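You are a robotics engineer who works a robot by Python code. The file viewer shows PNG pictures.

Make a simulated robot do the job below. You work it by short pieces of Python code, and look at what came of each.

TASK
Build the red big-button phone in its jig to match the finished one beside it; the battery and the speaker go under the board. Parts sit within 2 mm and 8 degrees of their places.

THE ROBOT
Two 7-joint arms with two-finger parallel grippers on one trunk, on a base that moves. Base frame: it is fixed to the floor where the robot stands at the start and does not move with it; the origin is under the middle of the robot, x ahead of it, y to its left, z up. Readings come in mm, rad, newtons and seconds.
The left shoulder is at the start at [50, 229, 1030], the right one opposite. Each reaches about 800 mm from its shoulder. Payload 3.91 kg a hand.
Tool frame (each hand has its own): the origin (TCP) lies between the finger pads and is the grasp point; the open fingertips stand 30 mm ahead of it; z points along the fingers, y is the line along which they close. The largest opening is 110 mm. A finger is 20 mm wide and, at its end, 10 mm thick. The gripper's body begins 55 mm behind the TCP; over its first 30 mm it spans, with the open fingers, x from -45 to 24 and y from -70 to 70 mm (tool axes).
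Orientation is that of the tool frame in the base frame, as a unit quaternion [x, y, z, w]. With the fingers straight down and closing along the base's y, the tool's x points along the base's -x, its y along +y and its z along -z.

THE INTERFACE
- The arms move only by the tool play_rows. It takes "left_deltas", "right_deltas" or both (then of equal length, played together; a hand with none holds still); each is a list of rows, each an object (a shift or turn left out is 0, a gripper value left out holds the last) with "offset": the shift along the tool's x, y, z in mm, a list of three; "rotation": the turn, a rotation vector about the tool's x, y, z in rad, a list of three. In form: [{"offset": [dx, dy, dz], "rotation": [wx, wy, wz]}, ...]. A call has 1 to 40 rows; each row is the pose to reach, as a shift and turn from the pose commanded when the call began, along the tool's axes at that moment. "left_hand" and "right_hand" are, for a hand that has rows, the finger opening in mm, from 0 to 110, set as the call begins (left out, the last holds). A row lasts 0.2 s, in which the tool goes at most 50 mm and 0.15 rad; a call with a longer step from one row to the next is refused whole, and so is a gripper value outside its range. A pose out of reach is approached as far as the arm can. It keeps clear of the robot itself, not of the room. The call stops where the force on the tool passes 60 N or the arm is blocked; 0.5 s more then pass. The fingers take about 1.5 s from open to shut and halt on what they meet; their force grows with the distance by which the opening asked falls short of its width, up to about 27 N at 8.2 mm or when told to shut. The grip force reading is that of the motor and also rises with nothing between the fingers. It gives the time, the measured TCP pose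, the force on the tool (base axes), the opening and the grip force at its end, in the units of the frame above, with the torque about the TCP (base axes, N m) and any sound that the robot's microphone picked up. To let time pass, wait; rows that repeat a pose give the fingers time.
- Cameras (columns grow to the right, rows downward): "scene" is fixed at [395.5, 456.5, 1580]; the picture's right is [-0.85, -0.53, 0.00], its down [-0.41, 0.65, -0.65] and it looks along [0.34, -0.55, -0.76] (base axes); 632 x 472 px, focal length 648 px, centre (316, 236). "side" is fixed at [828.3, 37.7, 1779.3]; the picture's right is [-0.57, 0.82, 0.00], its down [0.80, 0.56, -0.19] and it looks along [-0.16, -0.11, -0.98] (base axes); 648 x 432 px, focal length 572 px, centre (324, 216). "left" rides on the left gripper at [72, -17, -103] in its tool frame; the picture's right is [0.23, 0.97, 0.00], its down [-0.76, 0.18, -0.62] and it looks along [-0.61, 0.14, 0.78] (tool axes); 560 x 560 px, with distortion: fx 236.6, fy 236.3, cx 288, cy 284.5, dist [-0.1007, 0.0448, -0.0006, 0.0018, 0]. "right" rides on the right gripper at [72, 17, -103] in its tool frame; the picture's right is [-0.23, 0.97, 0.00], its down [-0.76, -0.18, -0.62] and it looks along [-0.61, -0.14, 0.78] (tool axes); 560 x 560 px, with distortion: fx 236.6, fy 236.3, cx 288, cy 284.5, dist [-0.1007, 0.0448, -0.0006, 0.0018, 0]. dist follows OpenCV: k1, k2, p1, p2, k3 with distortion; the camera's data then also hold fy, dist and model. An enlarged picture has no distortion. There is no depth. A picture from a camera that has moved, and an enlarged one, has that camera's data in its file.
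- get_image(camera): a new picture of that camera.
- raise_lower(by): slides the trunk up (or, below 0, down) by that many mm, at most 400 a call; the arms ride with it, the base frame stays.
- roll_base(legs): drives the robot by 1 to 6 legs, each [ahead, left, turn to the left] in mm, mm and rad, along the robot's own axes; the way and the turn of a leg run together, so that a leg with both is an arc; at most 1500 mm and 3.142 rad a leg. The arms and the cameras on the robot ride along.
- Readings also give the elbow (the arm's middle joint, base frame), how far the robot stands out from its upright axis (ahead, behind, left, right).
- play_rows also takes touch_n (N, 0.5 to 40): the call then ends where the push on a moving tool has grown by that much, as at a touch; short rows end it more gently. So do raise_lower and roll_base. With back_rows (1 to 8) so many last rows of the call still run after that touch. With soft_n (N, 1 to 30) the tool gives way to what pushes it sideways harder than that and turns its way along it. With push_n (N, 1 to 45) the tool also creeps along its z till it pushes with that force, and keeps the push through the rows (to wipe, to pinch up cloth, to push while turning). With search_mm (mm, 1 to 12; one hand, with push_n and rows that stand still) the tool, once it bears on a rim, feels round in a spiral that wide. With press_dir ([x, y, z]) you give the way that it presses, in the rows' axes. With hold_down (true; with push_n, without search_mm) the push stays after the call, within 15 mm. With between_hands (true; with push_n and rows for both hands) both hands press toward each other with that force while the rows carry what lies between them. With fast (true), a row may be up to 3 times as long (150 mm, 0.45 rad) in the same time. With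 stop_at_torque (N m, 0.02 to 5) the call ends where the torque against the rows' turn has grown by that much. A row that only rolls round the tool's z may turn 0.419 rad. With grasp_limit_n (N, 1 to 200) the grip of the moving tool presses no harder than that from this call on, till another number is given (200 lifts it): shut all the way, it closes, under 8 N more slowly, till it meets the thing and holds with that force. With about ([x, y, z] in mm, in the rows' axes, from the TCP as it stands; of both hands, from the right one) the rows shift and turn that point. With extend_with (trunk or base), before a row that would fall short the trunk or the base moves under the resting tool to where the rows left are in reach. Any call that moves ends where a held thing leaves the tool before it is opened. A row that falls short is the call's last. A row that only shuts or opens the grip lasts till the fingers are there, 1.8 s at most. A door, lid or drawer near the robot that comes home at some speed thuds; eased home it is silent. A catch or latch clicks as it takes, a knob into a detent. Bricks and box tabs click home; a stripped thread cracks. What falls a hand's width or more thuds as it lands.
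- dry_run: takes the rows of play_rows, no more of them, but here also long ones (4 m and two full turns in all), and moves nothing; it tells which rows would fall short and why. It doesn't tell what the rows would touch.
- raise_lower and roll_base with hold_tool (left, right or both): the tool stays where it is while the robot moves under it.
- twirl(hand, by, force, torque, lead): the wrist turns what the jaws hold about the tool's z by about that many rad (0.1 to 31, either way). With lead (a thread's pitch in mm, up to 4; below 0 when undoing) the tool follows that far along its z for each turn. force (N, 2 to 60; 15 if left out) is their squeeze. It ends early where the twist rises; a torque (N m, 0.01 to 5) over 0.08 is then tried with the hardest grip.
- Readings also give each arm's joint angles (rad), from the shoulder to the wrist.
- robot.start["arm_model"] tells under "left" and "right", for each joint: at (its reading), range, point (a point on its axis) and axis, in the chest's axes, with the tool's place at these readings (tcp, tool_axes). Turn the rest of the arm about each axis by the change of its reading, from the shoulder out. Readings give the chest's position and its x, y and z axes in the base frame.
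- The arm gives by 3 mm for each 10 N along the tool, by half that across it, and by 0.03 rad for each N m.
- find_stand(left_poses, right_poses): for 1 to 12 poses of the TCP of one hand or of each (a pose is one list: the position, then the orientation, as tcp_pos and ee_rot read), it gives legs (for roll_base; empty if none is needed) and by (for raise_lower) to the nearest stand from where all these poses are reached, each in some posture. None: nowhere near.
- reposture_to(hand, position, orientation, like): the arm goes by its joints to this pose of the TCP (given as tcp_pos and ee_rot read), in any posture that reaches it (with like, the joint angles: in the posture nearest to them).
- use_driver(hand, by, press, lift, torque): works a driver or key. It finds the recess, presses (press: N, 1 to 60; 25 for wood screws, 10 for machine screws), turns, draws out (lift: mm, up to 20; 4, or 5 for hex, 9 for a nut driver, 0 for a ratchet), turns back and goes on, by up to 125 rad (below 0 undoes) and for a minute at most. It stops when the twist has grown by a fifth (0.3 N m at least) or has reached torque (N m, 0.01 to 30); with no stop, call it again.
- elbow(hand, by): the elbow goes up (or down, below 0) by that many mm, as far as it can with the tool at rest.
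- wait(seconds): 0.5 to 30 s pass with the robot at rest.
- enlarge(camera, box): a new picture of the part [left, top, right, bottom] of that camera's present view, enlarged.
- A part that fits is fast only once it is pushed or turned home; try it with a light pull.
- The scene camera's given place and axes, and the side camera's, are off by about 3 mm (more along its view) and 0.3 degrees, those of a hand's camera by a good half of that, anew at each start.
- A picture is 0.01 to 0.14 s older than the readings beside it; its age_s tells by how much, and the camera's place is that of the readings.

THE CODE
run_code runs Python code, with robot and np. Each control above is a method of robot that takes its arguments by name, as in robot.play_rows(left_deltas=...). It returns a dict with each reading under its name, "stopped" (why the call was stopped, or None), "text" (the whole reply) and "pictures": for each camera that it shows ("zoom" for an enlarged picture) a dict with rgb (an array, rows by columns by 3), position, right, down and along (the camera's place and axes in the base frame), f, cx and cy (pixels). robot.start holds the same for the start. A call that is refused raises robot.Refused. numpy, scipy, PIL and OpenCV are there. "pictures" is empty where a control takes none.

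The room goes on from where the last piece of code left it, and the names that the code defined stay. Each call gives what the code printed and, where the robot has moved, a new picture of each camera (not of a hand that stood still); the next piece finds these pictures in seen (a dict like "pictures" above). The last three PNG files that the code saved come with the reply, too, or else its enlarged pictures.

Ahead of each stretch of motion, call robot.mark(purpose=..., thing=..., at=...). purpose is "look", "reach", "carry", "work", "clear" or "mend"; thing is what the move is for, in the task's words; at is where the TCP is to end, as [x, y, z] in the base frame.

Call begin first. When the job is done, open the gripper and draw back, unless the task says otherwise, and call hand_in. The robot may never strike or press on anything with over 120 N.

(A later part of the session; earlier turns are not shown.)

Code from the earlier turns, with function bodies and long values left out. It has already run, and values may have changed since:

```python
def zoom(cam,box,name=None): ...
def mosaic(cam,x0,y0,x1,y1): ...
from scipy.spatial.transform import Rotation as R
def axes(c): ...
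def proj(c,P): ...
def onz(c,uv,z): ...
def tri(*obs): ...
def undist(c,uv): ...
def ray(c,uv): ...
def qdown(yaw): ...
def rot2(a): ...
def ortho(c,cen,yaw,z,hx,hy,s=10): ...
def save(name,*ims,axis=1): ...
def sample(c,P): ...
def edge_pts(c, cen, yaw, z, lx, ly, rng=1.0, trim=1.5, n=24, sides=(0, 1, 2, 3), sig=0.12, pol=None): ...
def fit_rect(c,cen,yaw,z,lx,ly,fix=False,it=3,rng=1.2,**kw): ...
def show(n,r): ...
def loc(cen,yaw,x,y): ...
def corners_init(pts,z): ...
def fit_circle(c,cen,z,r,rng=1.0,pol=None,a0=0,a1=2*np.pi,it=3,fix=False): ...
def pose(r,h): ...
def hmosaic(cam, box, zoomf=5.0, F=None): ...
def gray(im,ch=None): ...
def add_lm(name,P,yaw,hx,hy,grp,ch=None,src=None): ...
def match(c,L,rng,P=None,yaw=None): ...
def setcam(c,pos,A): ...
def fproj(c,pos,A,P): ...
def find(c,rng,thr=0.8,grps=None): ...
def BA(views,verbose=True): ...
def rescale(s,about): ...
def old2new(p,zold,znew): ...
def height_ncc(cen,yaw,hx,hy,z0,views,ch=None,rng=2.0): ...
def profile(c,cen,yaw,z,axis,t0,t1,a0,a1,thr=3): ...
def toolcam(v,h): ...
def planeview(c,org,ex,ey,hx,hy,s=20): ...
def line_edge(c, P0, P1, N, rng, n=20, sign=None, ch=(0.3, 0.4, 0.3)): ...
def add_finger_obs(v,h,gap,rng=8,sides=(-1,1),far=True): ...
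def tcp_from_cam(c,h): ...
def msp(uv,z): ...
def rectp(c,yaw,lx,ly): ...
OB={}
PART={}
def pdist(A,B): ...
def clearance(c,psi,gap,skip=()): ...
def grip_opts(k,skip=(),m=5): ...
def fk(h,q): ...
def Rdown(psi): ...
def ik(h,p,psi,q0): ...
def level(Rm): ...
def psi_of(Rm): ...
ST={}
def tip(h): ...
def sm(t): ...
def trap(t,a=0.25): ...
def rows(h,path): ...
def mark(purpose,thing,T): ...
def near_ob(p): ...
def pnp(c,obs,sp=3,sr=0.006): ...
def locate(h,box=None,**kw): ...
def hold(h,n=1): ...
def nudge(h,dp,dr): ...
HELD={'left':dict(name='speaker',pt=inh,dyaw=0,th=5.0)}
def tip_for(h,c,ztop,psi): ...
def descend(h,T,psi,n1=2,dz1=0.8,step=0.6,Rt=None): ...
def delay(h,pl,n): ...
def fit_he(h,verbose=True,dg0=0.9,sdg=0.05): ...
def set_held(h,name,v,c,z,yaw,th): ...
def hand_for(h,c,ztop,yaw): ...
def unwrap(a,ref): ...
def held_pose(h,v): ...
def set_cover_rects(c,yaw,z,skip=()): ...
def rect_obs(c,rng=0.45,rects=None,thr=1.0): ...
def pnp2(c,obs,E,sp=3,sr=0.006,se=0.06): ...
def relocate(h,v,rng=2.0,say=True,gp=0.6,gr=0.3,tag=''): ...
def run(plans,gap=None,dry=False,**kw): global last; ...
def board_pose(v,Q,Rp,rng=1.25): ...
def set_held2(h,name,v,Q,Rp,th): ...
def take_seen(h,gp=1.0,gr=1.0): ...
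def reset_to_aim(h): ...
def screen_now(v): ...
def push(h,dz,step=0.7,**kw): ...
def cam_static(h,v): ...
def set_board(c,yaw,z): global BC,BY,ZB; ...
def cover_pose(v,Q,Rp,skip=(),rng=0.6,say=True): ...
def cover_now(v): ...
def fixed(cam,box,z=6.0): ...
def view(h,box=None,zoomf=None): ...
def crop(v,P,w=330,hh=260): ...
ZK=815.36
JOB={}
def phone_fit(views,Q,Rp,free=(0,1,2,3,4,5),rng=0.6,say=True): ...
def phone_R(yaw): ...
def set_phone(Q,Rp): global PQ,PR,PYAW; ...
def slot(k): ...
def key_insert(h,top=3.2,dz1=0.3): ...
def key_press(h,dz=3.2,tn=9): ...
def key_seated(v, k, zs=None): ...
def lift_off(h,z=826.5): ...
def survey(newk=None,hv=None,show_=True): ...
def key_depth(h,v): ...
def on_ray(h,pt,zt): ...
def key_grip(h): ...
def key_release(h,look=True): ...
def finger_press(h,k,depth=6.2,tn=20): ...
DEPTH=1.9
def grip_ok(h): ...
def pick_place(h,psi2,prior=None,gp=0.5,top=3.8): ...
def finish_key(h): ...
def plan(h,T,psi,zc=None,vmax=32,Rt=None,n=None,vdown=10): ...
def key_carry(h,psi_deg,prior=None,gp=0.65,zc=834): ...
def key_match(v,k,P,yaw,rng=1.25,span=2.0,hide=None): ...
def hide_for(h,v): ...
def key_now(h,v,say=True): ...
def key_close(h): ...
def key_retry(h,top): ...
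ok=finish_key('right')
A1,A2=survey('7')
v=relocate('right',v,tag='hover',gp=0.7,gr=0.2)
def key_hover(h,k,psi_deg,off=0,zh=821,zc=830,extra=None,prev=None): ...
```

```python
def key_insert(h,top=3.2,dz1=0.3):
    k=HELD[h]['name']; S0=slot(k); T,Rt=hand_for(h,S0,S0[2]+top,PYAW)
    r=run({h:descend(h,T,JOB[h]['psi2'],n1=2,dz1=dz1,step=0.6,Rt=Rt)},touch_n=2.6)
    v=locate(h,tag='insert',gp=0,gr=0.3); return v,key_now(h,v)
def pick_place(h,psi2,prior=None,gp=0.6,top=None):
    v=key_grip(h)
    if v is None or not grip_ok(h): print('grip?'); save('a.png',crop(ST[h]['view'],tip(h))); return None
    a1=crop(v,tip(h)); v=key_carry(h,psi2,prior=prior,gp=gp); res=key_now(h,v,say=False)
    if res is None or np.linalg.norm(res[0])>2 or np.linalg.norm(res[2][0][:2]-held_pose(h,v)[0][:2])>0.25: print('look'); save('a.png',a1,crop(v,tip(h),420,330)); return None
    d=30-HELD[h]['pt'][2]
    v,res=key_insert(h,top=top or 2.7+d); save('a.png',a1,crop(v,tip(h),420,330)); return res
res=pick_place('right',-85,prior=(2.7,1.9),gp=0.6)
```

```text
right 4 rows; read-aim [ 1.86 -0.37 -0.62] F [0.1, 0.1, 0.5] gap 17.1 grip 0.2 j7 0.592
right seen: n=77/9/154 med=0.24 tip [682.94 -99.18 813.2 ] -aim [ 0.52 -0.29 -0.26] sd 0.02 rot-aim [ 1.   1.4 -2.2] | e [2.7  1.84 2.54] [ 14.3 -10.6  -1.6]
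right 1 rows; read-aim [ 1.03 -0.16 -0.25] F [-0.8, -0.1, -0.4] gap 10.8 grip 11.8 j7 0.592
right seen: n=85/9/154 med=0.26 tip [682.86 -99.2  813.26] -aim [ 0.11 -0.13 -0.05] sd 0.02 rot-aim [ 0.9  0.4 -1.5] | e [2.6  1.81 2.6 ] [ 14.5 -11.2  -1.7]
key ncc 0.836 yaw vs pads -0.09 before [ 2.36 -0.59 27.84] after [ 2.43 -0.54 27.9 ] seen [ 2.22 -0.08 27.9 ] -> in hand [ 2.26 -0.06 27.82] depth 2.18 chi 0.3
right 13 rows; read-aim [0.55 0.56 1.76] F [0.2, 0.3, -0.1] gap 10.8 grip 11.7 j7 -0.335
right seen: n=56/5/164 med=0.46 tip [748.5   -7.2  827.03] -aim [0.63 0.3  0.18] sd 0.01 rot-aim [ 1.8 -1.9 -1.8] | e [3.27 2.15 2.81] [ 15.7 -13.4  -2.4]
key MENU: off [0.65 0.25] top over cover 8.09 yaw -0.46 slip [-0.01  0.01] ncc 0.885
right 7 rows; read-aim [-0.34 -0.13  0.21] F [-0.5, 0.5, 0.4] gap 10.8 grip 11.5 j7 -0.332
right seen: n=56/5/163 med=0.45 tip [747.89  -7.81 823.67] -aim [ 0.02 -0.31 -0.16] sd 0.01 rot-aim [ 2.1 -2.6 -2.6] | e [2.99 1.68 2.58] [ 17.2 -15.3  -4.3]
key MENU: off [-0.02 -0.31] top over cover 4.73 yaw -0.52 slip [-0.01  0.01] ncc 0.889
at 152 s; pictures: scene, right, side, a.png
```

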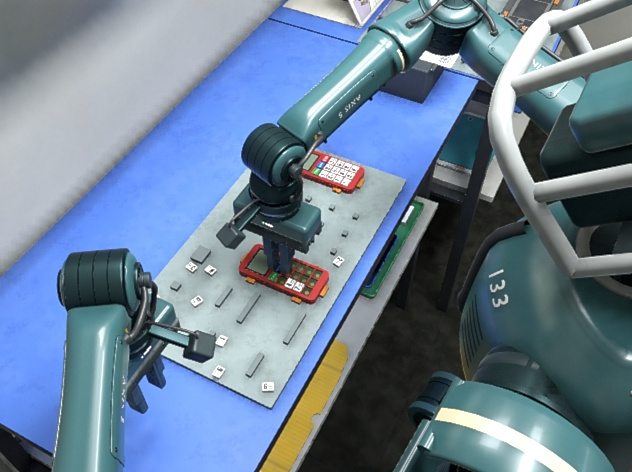

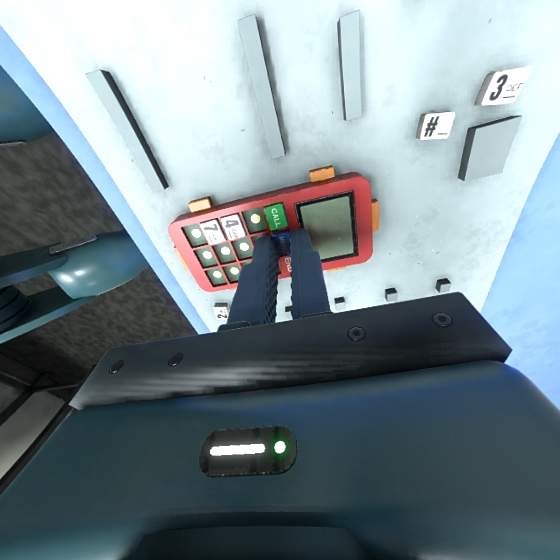

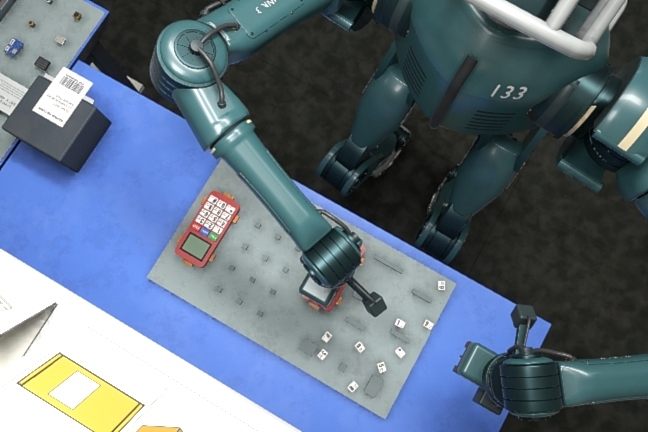

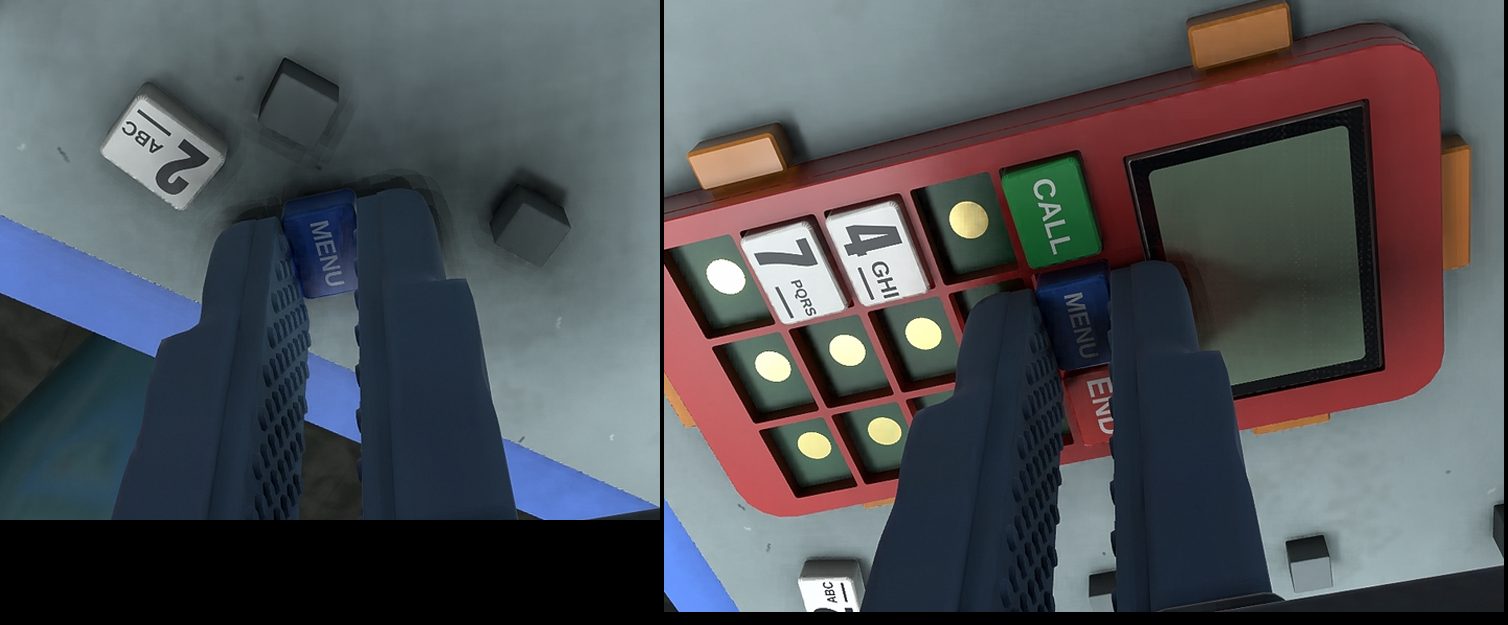

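```python
if finish_key('right'): v=key_hover('right','2',-7,off=-1.5,prev='MENU')
```

```text
right 2 rows; read-aim [-0.45 -0.9  -1.7 ] F [0.0, -0.5, -0.1] gap 15.8 grip 0.0 j7 -0.34
right seen: n=56/6/161 med=0.48 tip [747.69  -7.96 826.63] -aim [-0.2  -0.47 -0.2 ] sd 0.01 rot-aim [-1.1  2.1  3. ] | e [2.91 1.61 2.54] [ 14.6 -11.4   0.5]
  MENU if home: off [-0.15 -0.88] ncc 0.902
  height if centred 4.2 sideways -0.09
  !! far from aim
right 8 rows; read-aim [-0.68 -1.01  6.25] F [-1.3, -1.5, 12.8] gap 4.1 grip 0.0 j7 -0.333
  >>  ['heard: snap']
right 2 rows; read-aim [-0.38 -0.11 -0.22] F [-0.5, -0.4, -0.1] gap 4.2 grip 0.0 j7 -0.337
2 psi -6.9 clear (4.9, 'post02')
right 16 rows; read-aim [-0.39 -0.35  0.38] F [0.9, -0.6, 0.1] gap 19.9 grip 0.1 j7 -1.525
phone n 393 8 med 0.053 c [740.67  -5.8  821.15] yaw 5.442 slope [-3.  0.]
placed MENU: off [-0.08 -0.02] top z 823.75 over cover 2.62 yaw -1.03 [0.01 0.01]
right seen: n=66/6/167 med=0.44 tip [683.28 -68.82 820.65] -aim [ 0.18 -0.19 -0.35] sd 0.02 rot-aim [-1.1 -4.1  3.6] | e [3.03 1.67 2.29] [ 14.2 -16.9   1.9]
at 161 s; pictures: scene, right, side, a.png
```

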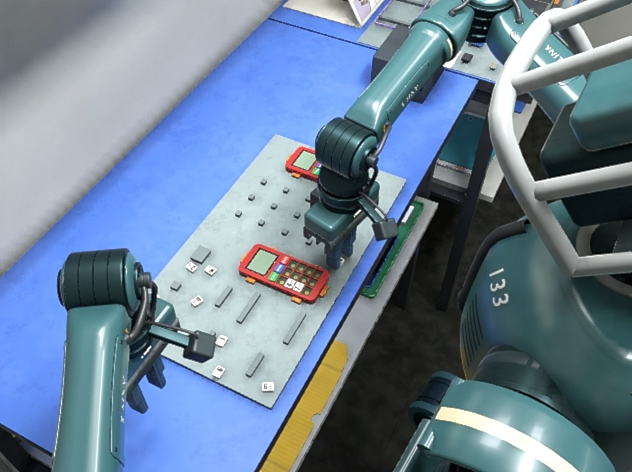

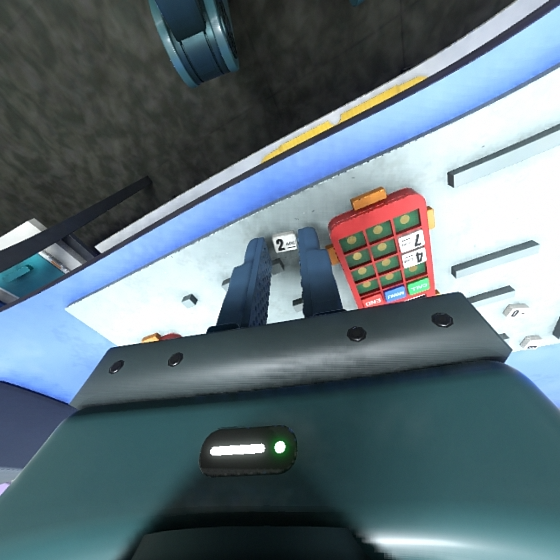

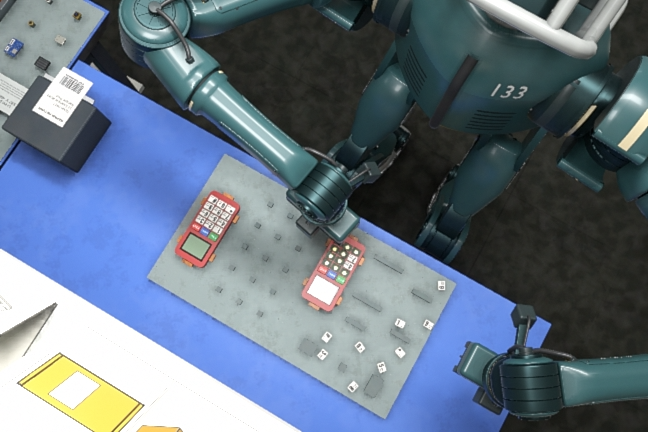

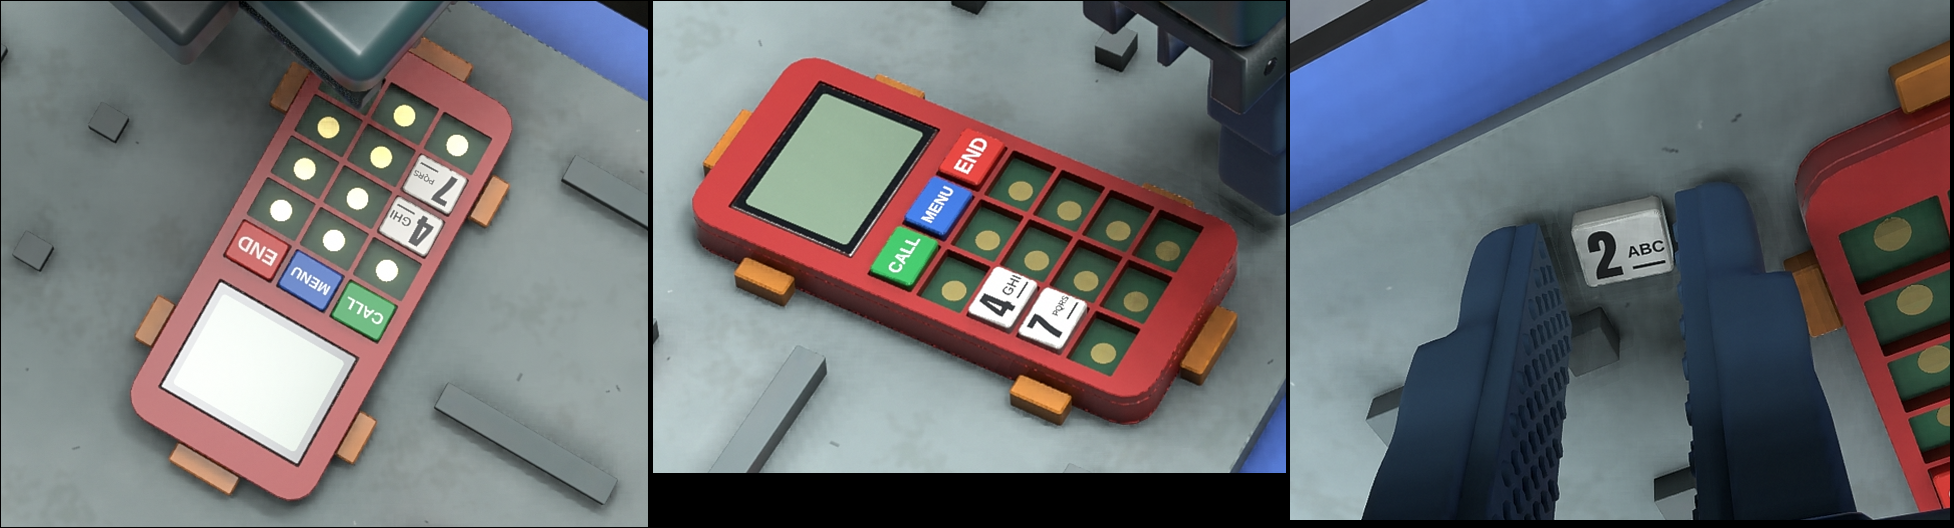

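```python
res=pick_place('right',-175,prior=(3.0,1.7),gp=0.5)
```

```text
right 4 rows; read-aim [-0.06  1.01 -0.4 ] F [-0.4, -0.1, -0.8] gap 19.9 grip 0.0 j7 -1.524
right seen: n=47/4/160 med=0.40 tip [683.36 -68.96 813.59] -aim [ 0.26 -0.34  0.13] sd 0.02 rot-aim [-1.7 -2.8  3.7] | e [3.19 1.43 2.52] [ 13.3 -17.3   3.5]
right 1 rows; read-aim [1.11 0.09 0.88] F [0.2, -0.3, 0.0] gap 14.6 grip 8.2 j7 -1.524
right seen: n=51/4/160 med=0.41 tip [684.   -68.52 813.57] -aim [0.77 0.29 0.03] sd 0.02 rot-aim [-1.2 -2.3  2.7] | e [3.82 1.87 2.5 ] [ 13.2 -17.7   3.5]
key ncc 0.96 yaw vs pads -0.48 before [-1.21  0.3  28.23] after [-0.62 -0.22 28.21] seen [-0.67  0.03 28.21] -> in hand [-0.66  0.03 28.2 ] depth 1.8 chi 0.0
right 29 rows; read-aim [ 0.74 -0.21 -1.21] F [-0.9, -0.9, 1.2] gap 14.6 grip 7.9 j7 1.227
right seen: n=119/5/115 med=0.63 tip [734.94  -6.56 827.73] -aim [ 0.09 -0.24  0.46] sd 0.01 rot-aim [-0.9  0.4  2.1] | e [3.11 1.49 2.94] [ 13.2 -15.6   3.8]
key 2: off [ 0.08 -0.23] top over cover 8.36 yaw -0.48 slip [0.   0.02] ncc 0.903
right 8 rows; read-aim [-0.15  0.69  0.29] F [-0.2, -0.1, 1.4] gap 14.6 grip 8.1 j7 1.237
right seen: n=113/5/106 med=0.62 tip [734.56  -5.8  824.74] -aim [-0.29  0.52  0.87] sd 0.01 rot-aim [ 0.1 -0.2 -5.3] | e [2.75 2.11 3.58] [ 13.6 -16.   -2.2]
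key 2: off [-0.24  0.57] top over cover 5.37 yaw -0.89 slip [0.   0.02] ncc 0.906
at 170 s; pictures: scene, right, side, a.png
```

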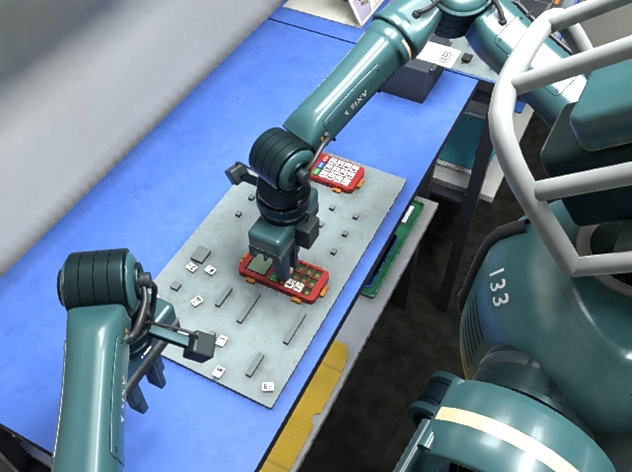

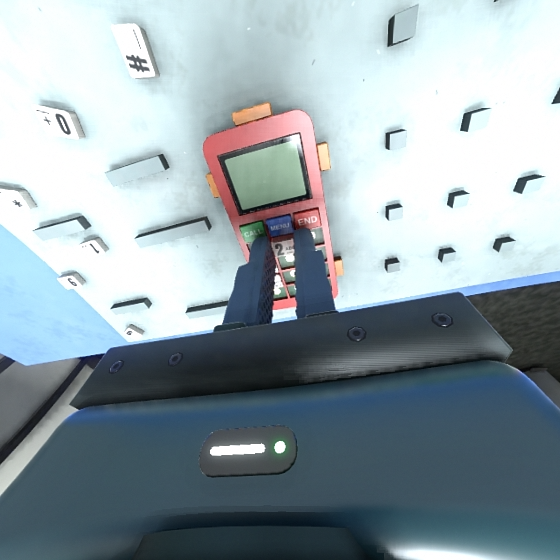

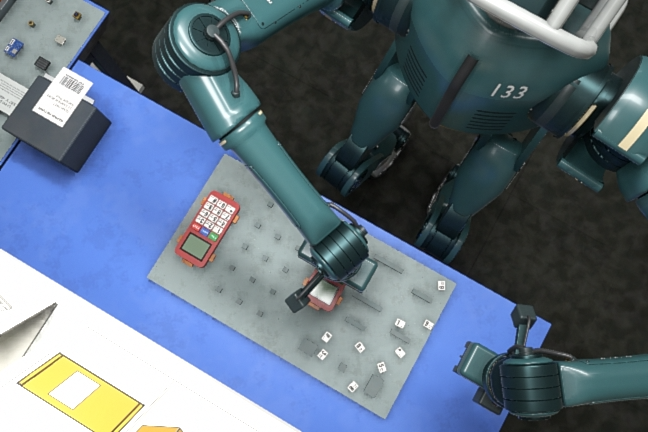

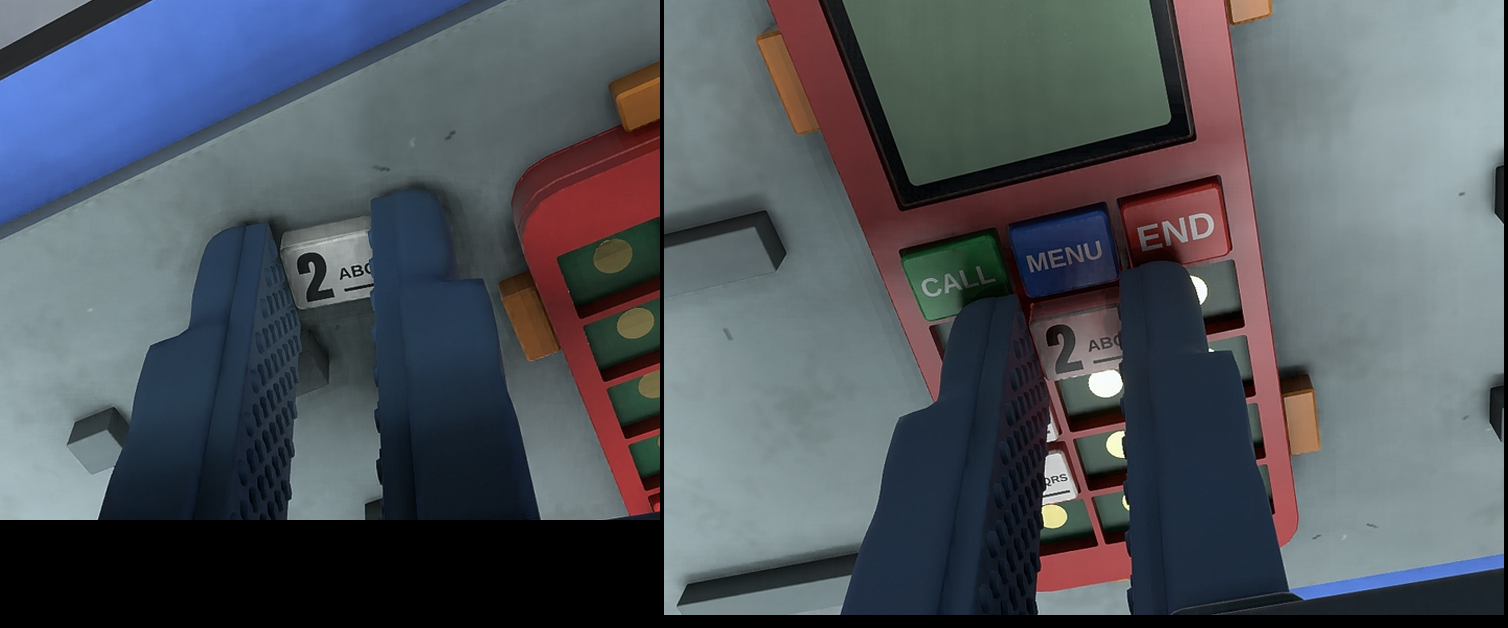

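```python
def key_retry(h,top,g=0.8):
    p,Rm=ST[h]['view']['tool']; d=(p-ST[h]['p']); nudge(h,d*[g,g,0.4],R.from_matrix(Rm@ST[h]['R'].T).as_rotvec()*0.3)
    k=HELD[h]['name']; S0=slot(k); T,Rt=hand_for(h,S0,S0[2]+top,PYAW)
    r=run({h:descend(h,T,JOB[h]['psi2'],n1=2,dz1=-0.4,step=0.5,Rt=Rt)},touch_n=3)
    v=locate(h,tag='retry',gp=0,gr=0.2); save('a.png',crop(v,tip(h),420,330)); return key_now(h,v)
res=key_retry('right',4.5)
```

```text
right 4 rows; read-aim [ 0.   -0.56  1.67] F [-0.6, -0.5, 1.1] gap 14.6 grip 8.2 j7 1.236
right seen: n=116/5/103 med=0.52 tip [734.99  -6.69 824.59] -aim [ 0.14 -0.36  0.72] sd 0.01 rot-aim [ 0.2 -0.3 -5.3] | e [2.94 1.64 3.78] [ 13.7 -16.2  -4.9]
key 2: off [ 0.08 -0.36] top over cover 5.22 yaw -0.51 slip [-0.03  0.01] ncc 0.908
at 171 s; pictures: scene, side, a.png
```

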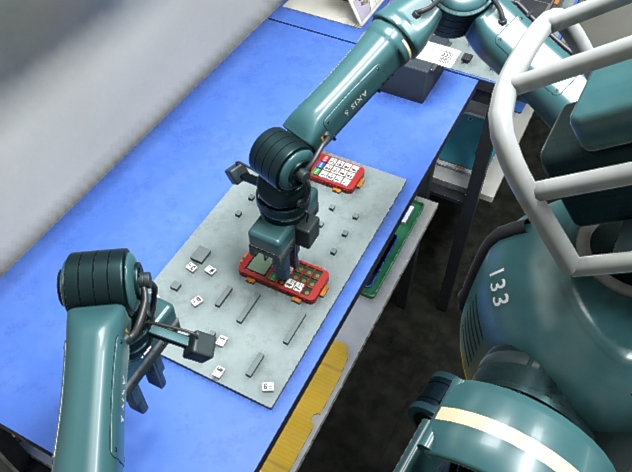

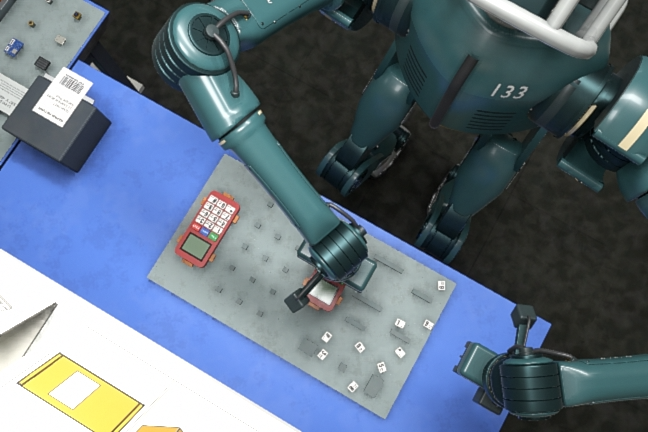

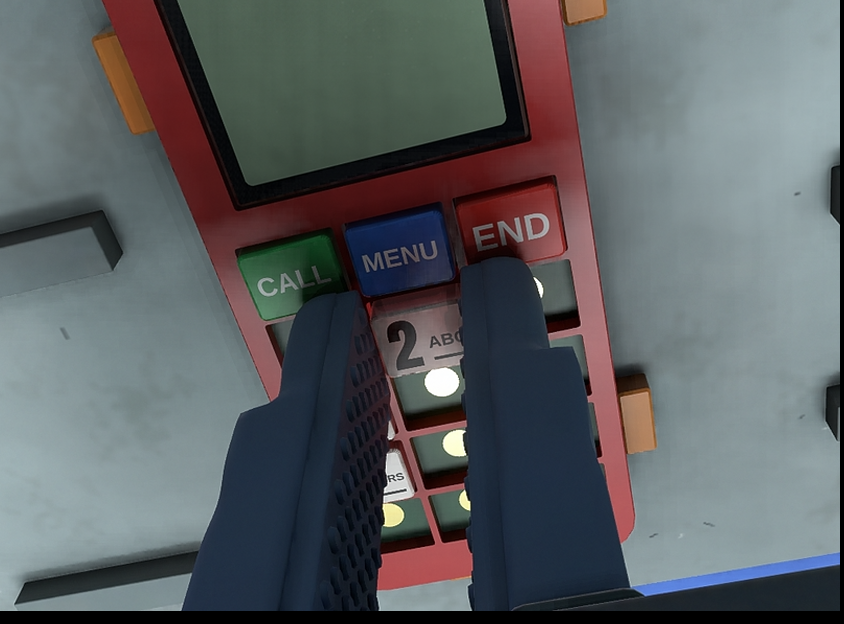

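```python
take_seen('right',0.5,0)
print(finish_key('right'))
```

```text
right 2 rows; read-aim [-0.62 -1.32 -0.52] F [0.3, -0.4, 0.1] gap 19.5 grip 0.0 j7 1.227
right seen: n=128/4/112 med=0.51 tip [734.83  -6.79 826.22] -aim [-0.09 -0.28 -0.65] sd 0.01 rot-aim [ 0.5 -0.6  4.3] | e [2.77 1.53 2.77] [ 14.1 -16.5   3.7]
  2 if home: off [-0.73 -0.08] ncc 0.949
  height if centred 3.76 sideways -0.27
  !! far from aim
right 8 rows; read-aim [ 0.05 -0.    6.24] F [-2.0, -3.6, 13.2] gap 3.6 grip 0.1 j7 1.234
  >>  ['heard: snap']
right 2 rows; read-aim [0.35 0.6  1.61] F [-0.2, -0.4, -0.3] gap 3.8 grip 0.1 j7 1.223
True
at 175 s; pictures: scene, right, side, a.png
```

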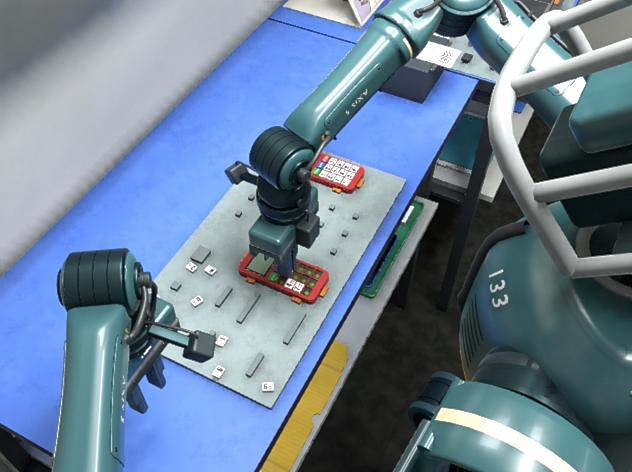

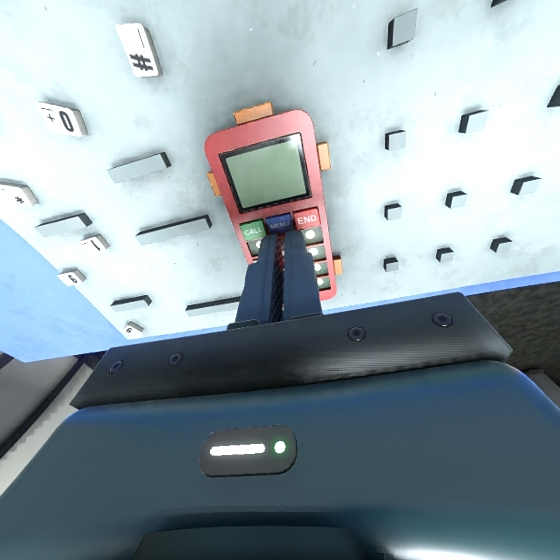

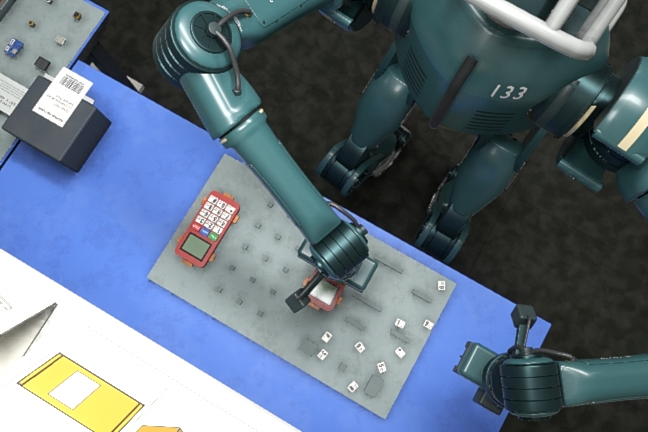

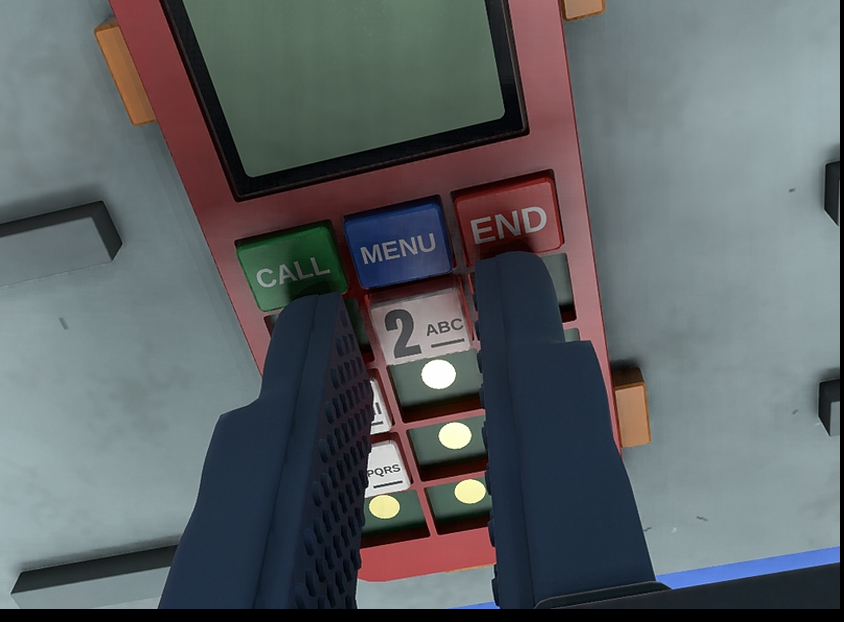

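```python
for k in ['1','#','3','6','9','*','8','5','0']:
    print(k,np.round(PART[k]['c'],1),round(np.degrees(PART[k]['yaw']),1),'slot',np.round(slot(k),1))
print(list(OB.keys()))
print(tip('left'),np.degrees(ST['left']['psi']),tip('right'),np.degrees(ST['right']['psi']))
def scan(k,psi_deg,skip=()):
    p=PART[k]; q=round((np.radians(psi_deg)-p['yaw'])/(np.pi/2)); psi=p['yaw']+q*np.pi/2; w=15 if q%2==0 else 11.5
    print(k,round(np.degrees(psi),1),w,[(o,clearance(loc(p['c'],psi,o,0),psi,w+5,(k,)+tuple(skip))) for o in (-4,-2,0,2,4,7)])
scan('1',7); scan('1',187); scan('#',177); scan('3',84,'#'); scan('6',-57); scan('9',4); scan('*',166); scan('8',79); scan('5',233); scan('0',165)
```

```text
1 [748.  133.2] 186.6 slot [732.6  10.5 821.2]
# [835.6  46.5] 86.1 slot [695.5 -27.2 821.3]
3 [862.4  57. ] 83.8 slot [735.8 -23.3 821.2]
6 [655.9 155.4] -57.1 slot [722.4 -24.6 821.2]
9 [722.8 172.4] 183.7 slot [708.9 -25.9 821.3]
* [787.  158.9] 165.2 slot [692.3   6.7 821.3]
8 [875.8 126.4] 258.9 slot [707.3  -9.  821.3]
5 [823.9 147.6] 142.6 slot [720.8  -7.7 821.2]
0 [817.7 100.4] 164.2 slot [693.9 -10.3 821.3]
['post00', 'post01', 'post02', 'post10', 'post11', 'post12', 'post20', 'post21', 'post22', 'post30', 'post31', 'post32', 'post40', 'post41', 'post42', 'barA', 'barB', 'blkA', 'blkB', 'blkC', 'shell', 'fin', 'j0', 'j1', 'j2', 'j3', 'j4', 'j5', 'fj0', 'fj1', 'fj2', 'fj3', 'fj4', 'fj5', '#', '3', '0', '8', '5', '*', '1', '9', '6', 'bar1', 'bar2', 'bar3']
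[745. 265. 880.] 5.2 [734.2   -6.42 826.5 ] -174.55815346744777
1 6.6 15 [(-4, (8.3, 'barB')), (-2, (6.3, 'barB')), (0, (4.4, 'barB')), (2, (2.5, 'barB')), (4, (0.5, 'barB')), (7, (-2.5, 'barB'))]
1 186.6 15 [(-4, (0.5, 'barB')), (-2, (2.5, 'barB')), (0, (4.4, 'barB')), (2, (6.3, 'barB')), (4, (8.3, 'barB')), (7, (11.2, 'barB'))]
# 176.1 11.5 [(-4, (4.3, '3')), (-2, (6.3, '3')), (0, (8.3, '3')), (2, (10.3, '3')), (4, (12.3, '3')), (7, (15.3, '3'))]
3 83.8 15 [(-4, (-3.0, 'blkA')), (-2, (-1.0, 'blkA')), (0, (1.0, 'blkA')), (2, (3.0, 'blkA')), (4, (5.0, 'blkA')), (7, (8.0, 'blkA'))]
6 -57.1 15 [(-4, (9.9, 'barA')), (-2, (8.1, 'barA')), (0, (6.4, 'barA')), (2, (4.9, 'barA')), (4, (3.9, 'barA')), (7, (2.5, 'barA'))]
9 3.7 15 [(-4, (17.4, '1')), (-2, (16.3, '1')), (0, (15.3, '1')), (2, (14.6, '1')), (4, (14.2, '1')), (7, (13.9, '1'))]
* 165.2 15 [(-4, (7.0, 'barB')), (-2, (5.1, 'barB')), (0, (3.2, 'barB')), (2, (1.4, 'barB')), (4, (-0.5, 'barB')), (7, (-3.3, 'barB'))]
8 78.9 15 [(-4, (6.8, 'blkC')), (-2, (4.9, 'blkC')), (0, (3.0, 'blkC')), (2, (1.1, 'blkC')), (4, (-0.8, 'blkC')), (7, (-3.7, 'blkC'))]
5 232.6 11.5 [(-4, (-6.0, 'blkC')), (-2, (-4.7, 'blkC')), (0, (-3.2, 'blkC')), (2, (-1.8, 'blkC')), (4, (-0.6, 'blkC')), (7, (2.4, 'blkC'))]
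0 164.2 15 [(-4, (12.2, 'bar1')), (-2, (10.3, 'bar1')), (0, (8.4, 'bar1')), (2, (6.5, 'bar1')), (4, (4.7, 'bar1')), (7, (1.9, 'bar1'))]
at 175 s; pictures: none, as the robot has not moved
```

```python
plr=plan('right',[715,-290,905],ST['right']['psi'],zc=905)
pll=plan('left',[*PART['1']['c'],821],np.radians(6.7),zc=830,vmax=28,vdown=5)
print(len(plr[0]),len(pll[0])); print([np.round(p[0]).tolist() for p in plr[0]]); print([np.round(p[0]).tolist() for p in pll[0]])
run({'right':plr,'left':pll},dry=True)
```

```text
17 9
[[734.0, -6.0, 831.0], [734.0, -6.0, 842.0], [734.0, -6.0, 857.0], [734.0, -6.0, 874.0], [734.0, -6.0, 889.0], [734.0, -12.0, 901.0], [733.0, -27.0, 905.0], [731.0, -54.0, 905.0], [729.0, -85.0, 905.0], [727.0, -117.0, 905.0], [725.0, -148.0, 905.0], [722.0, -180.0, 905.0], [720.0, -211.0, 905.0], [718.0, -243.0, 905.0], [716.0, -269.0, 905.0], [715.0, -285.0, 905.0], [715.0, -290.0, 905.0]]
[[745.0, 258.0, 878.0], [746.0, 237.0, 873.0], [746.0, 212.0, 865.0], [747.0, 187.0, 855.0], [747.0, 161.0, 846.0], [748.0, 140.0, 836.0], [748.0, 133.0, 828.0], [748.0, 133.0, 823.0], [748.0, 133.0, 821.0]]
every row is in reach
at 175 s; pictures: scene, side
```

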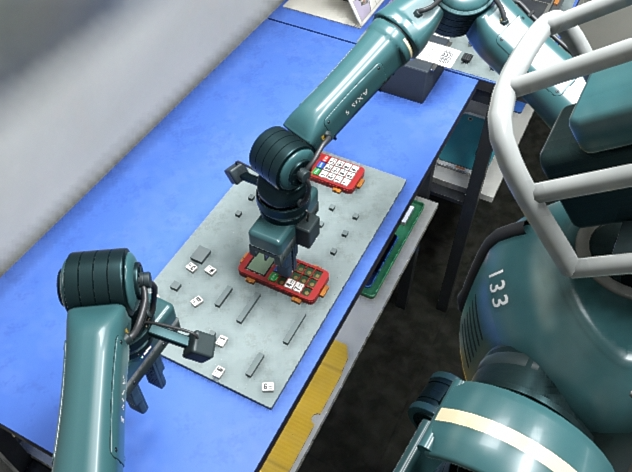

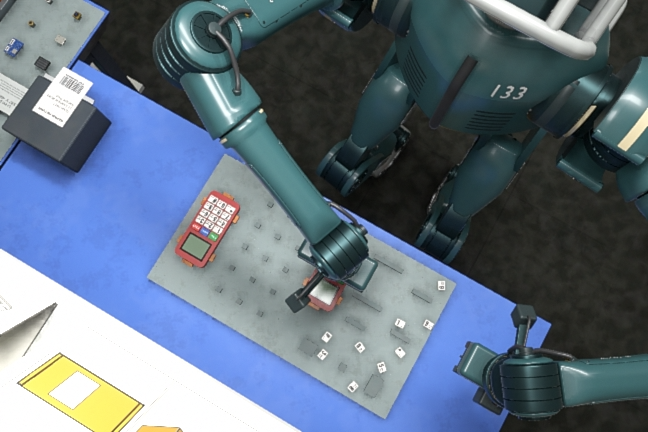

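```python
def key_hover(h,k,psi_deg,off=0,zh=821,zc=830,extra=None,prev=None,wait=0,gaps=None,dry=False,gp=0.7,rng=2.5,open_=5.2):
    p=PART[k]; q=round((np.radians(psi_deg)-p['yaw'])/(np.pi/2)); psi=p['yaw']+q*np.pi/2+np.radians(0.15)
    w=15 if q%2==0 else 11.5; G=loc(p['c'],psi,off,0)
    print(k,'psi',round(np.degrees(psi),1),'clear',clearance(G,psi,w+5,(k,)))
    pl={h:delay(h,plan(h,[*G,zh],psi,zc=zc,vmax=28,vdown=5),wait)}
    if extra: pl.update(extra)
    if dry: return run(pl,dry=True)
    JOB[h]=dict(k=k,q=q,psi=psi,G=G,w=w)
    mark('reach',f'key {k}',[*G,ZK-DEPTH])
    r=run(pl,gap={h:w+open_,**(gaps or {})})
    A1,A2=survey(prev)
    v=locate(h,tag='hover',gp=gp,gr=0.4,rng=rng); save('a.png',A1['rgb'],A2['rgb'],crop(v,tip(h)))
    return v
plr=plan('right',[715,-290,905],ST['right']['psi'],zc=860)
plr=([ (p[0],p[1]) for p in plr[0]],plr[1])
print([np.round(p[0]).tolist() for p in plr[0]])
# rise smoothly all along instead of a separate lift
T0=tip('right'); N=15; t=np.arange(1,N+1); u=trap(np.clip((t-1)/(N-1),0,1),.25); P=T0+u[:,None]*(np.array([715,-290,905])-T0); P[:,2]=T0[2]+(905-T0[2])*sm(t/9)
plr=([(p,ST['right']['R'].copy()) for p in P],ST['right']['psi']); print(np.round(P).tolist())
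v=key_hover('left','1',7,extra={'right':plr},prev='2',wait=6,gaps={'right':40},gp=0.85,rng=3.5)
```

```text
[[734.0, -6.0, 828.0], [734.0, -6.0, 833.0], [734.0, -6.0, 840.0], [734.0, -6.0, 847.0], [734.0, -6.0, 853.0], [734.0, -12.0, 859.0], [733.0, -27.0, 863.0], [731.0, -54.0, 868.0], [729.0, -85.0, 872.0], [727.0, -117.0, 878.0], [725.0, -148.0, 882.0], [722.0, -180.0, 888.0], [720.0, -211.0, 892.0], [718.0, -243.0, 898.0], [716.0, -269.0, 902.0], [715.0, -285.0, 904.0], [715.0, -290.0, 905.0]]
[[734.0, -6.0, 829.0], [734.0, -10.0, 836.0], [733.0, -22.0, 847.0], [732.0, -41.0, 859.0], [730.0, -67.0, 872.0], [728.0, -94.0, 885.0], [726.0, -121.0, 895.0], [725.0, -148.0, 902.0], [723.0, -175.0, 905.0], [721.0, -202.0, 905.0], [719.0, -229.0, 905.0], [717.0, -255.0, 905.0], [716.0, -275.0, 905.0], [715.0, -286.0, 905.0], [715.0, -290.0, 905.0]]
1 psi 6.7 clear (4.4, 'barB')
left 15 rows; read-aim [ 1.47 -0.37  0.63] F [-0.2, -0.3, -1.2] gap 20.8 grip 0.1 j7 -1.817
right 15 rows; read-aim [-0.25  0.88 -0.79] F [0.2, 0.1, -0.4] gap 39.8 grip 0.0 j7 0.717
phone n 338 8 med 0.051 c [740.72  -5.59 821.15] yaw 5.367 slope [-3.  0.]
placed 2: off [-0.09 -0.02] top z 823.77 over cover 2.6 yaw -0.37 [0. 0.]
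left seen: n=59/6/61 med=0.74 tip [748.89 132.06 821.4 ] -aim [ 0.85 -1.1   0.4 ] sd 0.03 rot-aim [ 3.4 -2.3 -2.7] | e [ 1.99 -1.99  1.03] [ 1.9 -4.4 -0.1]
at 179 s; pictures: scene, right, left, side, a.png
```

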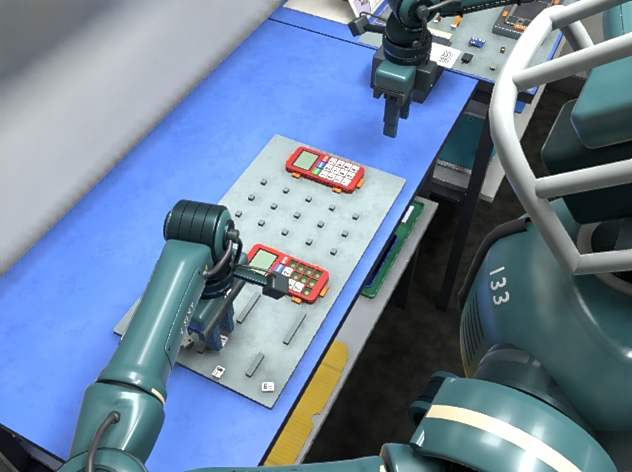

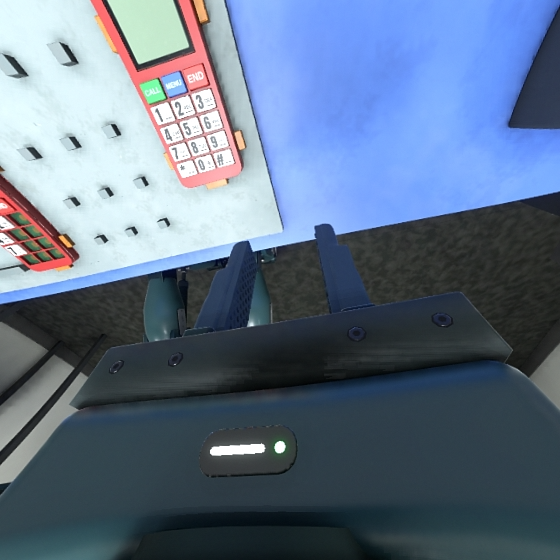

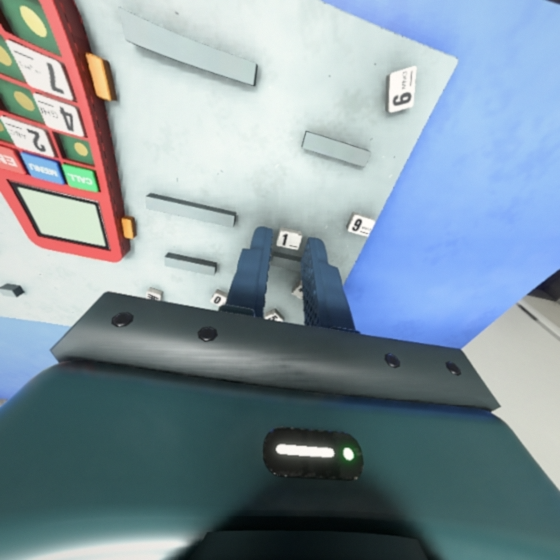

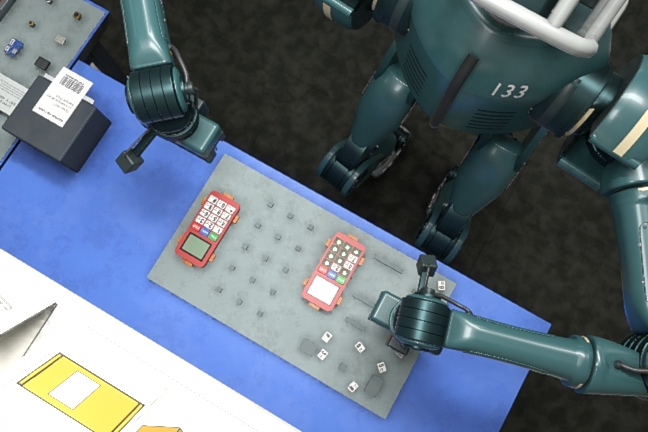

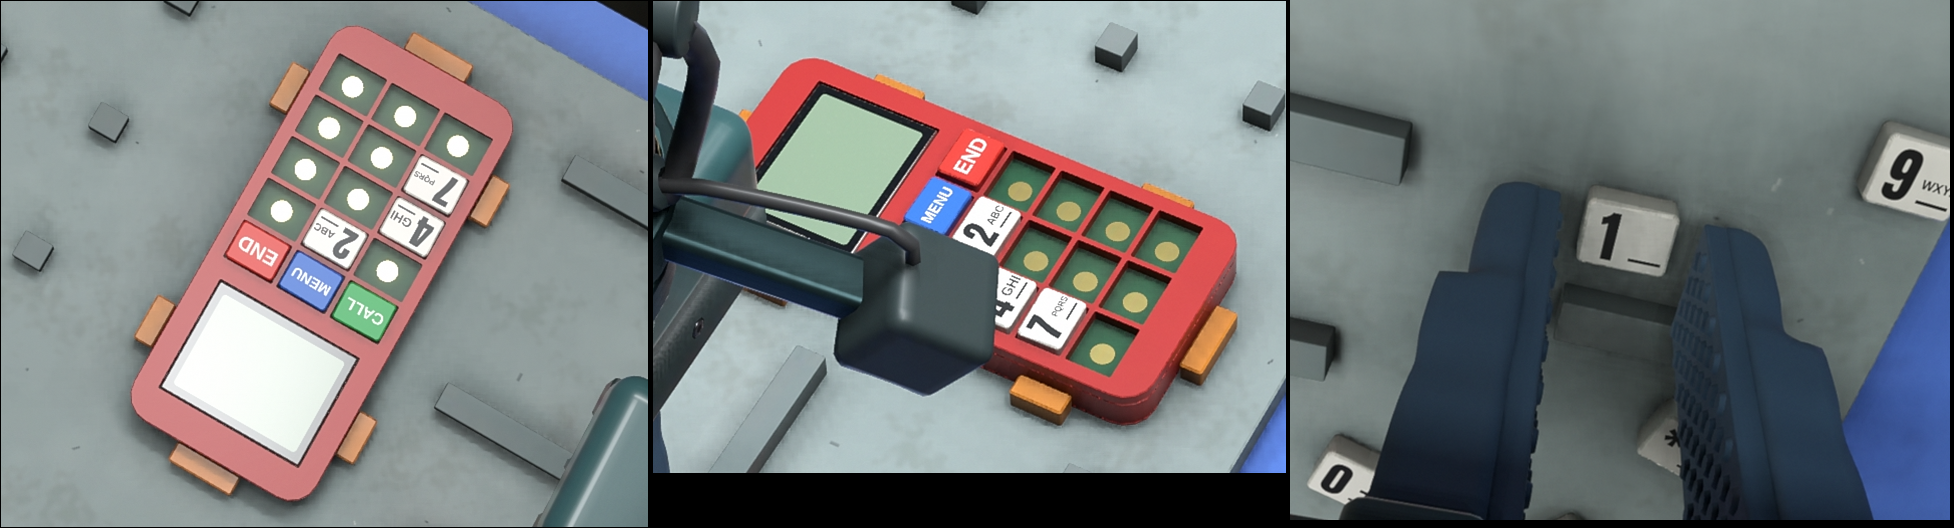

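```python
h='left'
v=key_grip(h)
print(grip_ok(h) if v is not None else None)
save('a.png',crop(ST[h]['view'],tip(h),420,330))
```

```text
left 4 rows; read-aim [ 0.57  0.38 -0.8 ] F [-0.4, 0.3, 0.7] gap 20.8 grip 0.0 j7 -1.808
left seen: n=42/4/46 med=0.80 tip [748.1  133.16 813.03] -aim [ 0.05 -0.   -0.43] sd 0.03 rot-aim [ 4.1 -2.4  5.6] | e [ 1.85 -1.94  0.54] [ 3.9 -5.4  7. ]
left 1 rows; read-aim [ 0.3   0.4  -0.53] F [-0.4, 0.2, -0.3] gap 14.5 grip 8.2 j7 -1.808
left seen: n=46/3/46 med=0.76 tip [748.02 133.2  812.91] -aim [-0.04  0.07 -0.29] sd 0.04 rot-aim [ 2.5 -1.3  3.9] | e [ 1.78 -1.89  0.41] [ 3.5 -5.1  7. ]
key ncc 0.952 yaw vs pads -0.25 before [ 0.04  0.02 27.67] after [-0.03 -0.03 27.55] seen [-0.11  0.05 27.55] -> in hand [-0.11  0.05 27.54] depth 2.46 chi 0.2
True
at 181 s; pictures: scene, left, side, a.png
```

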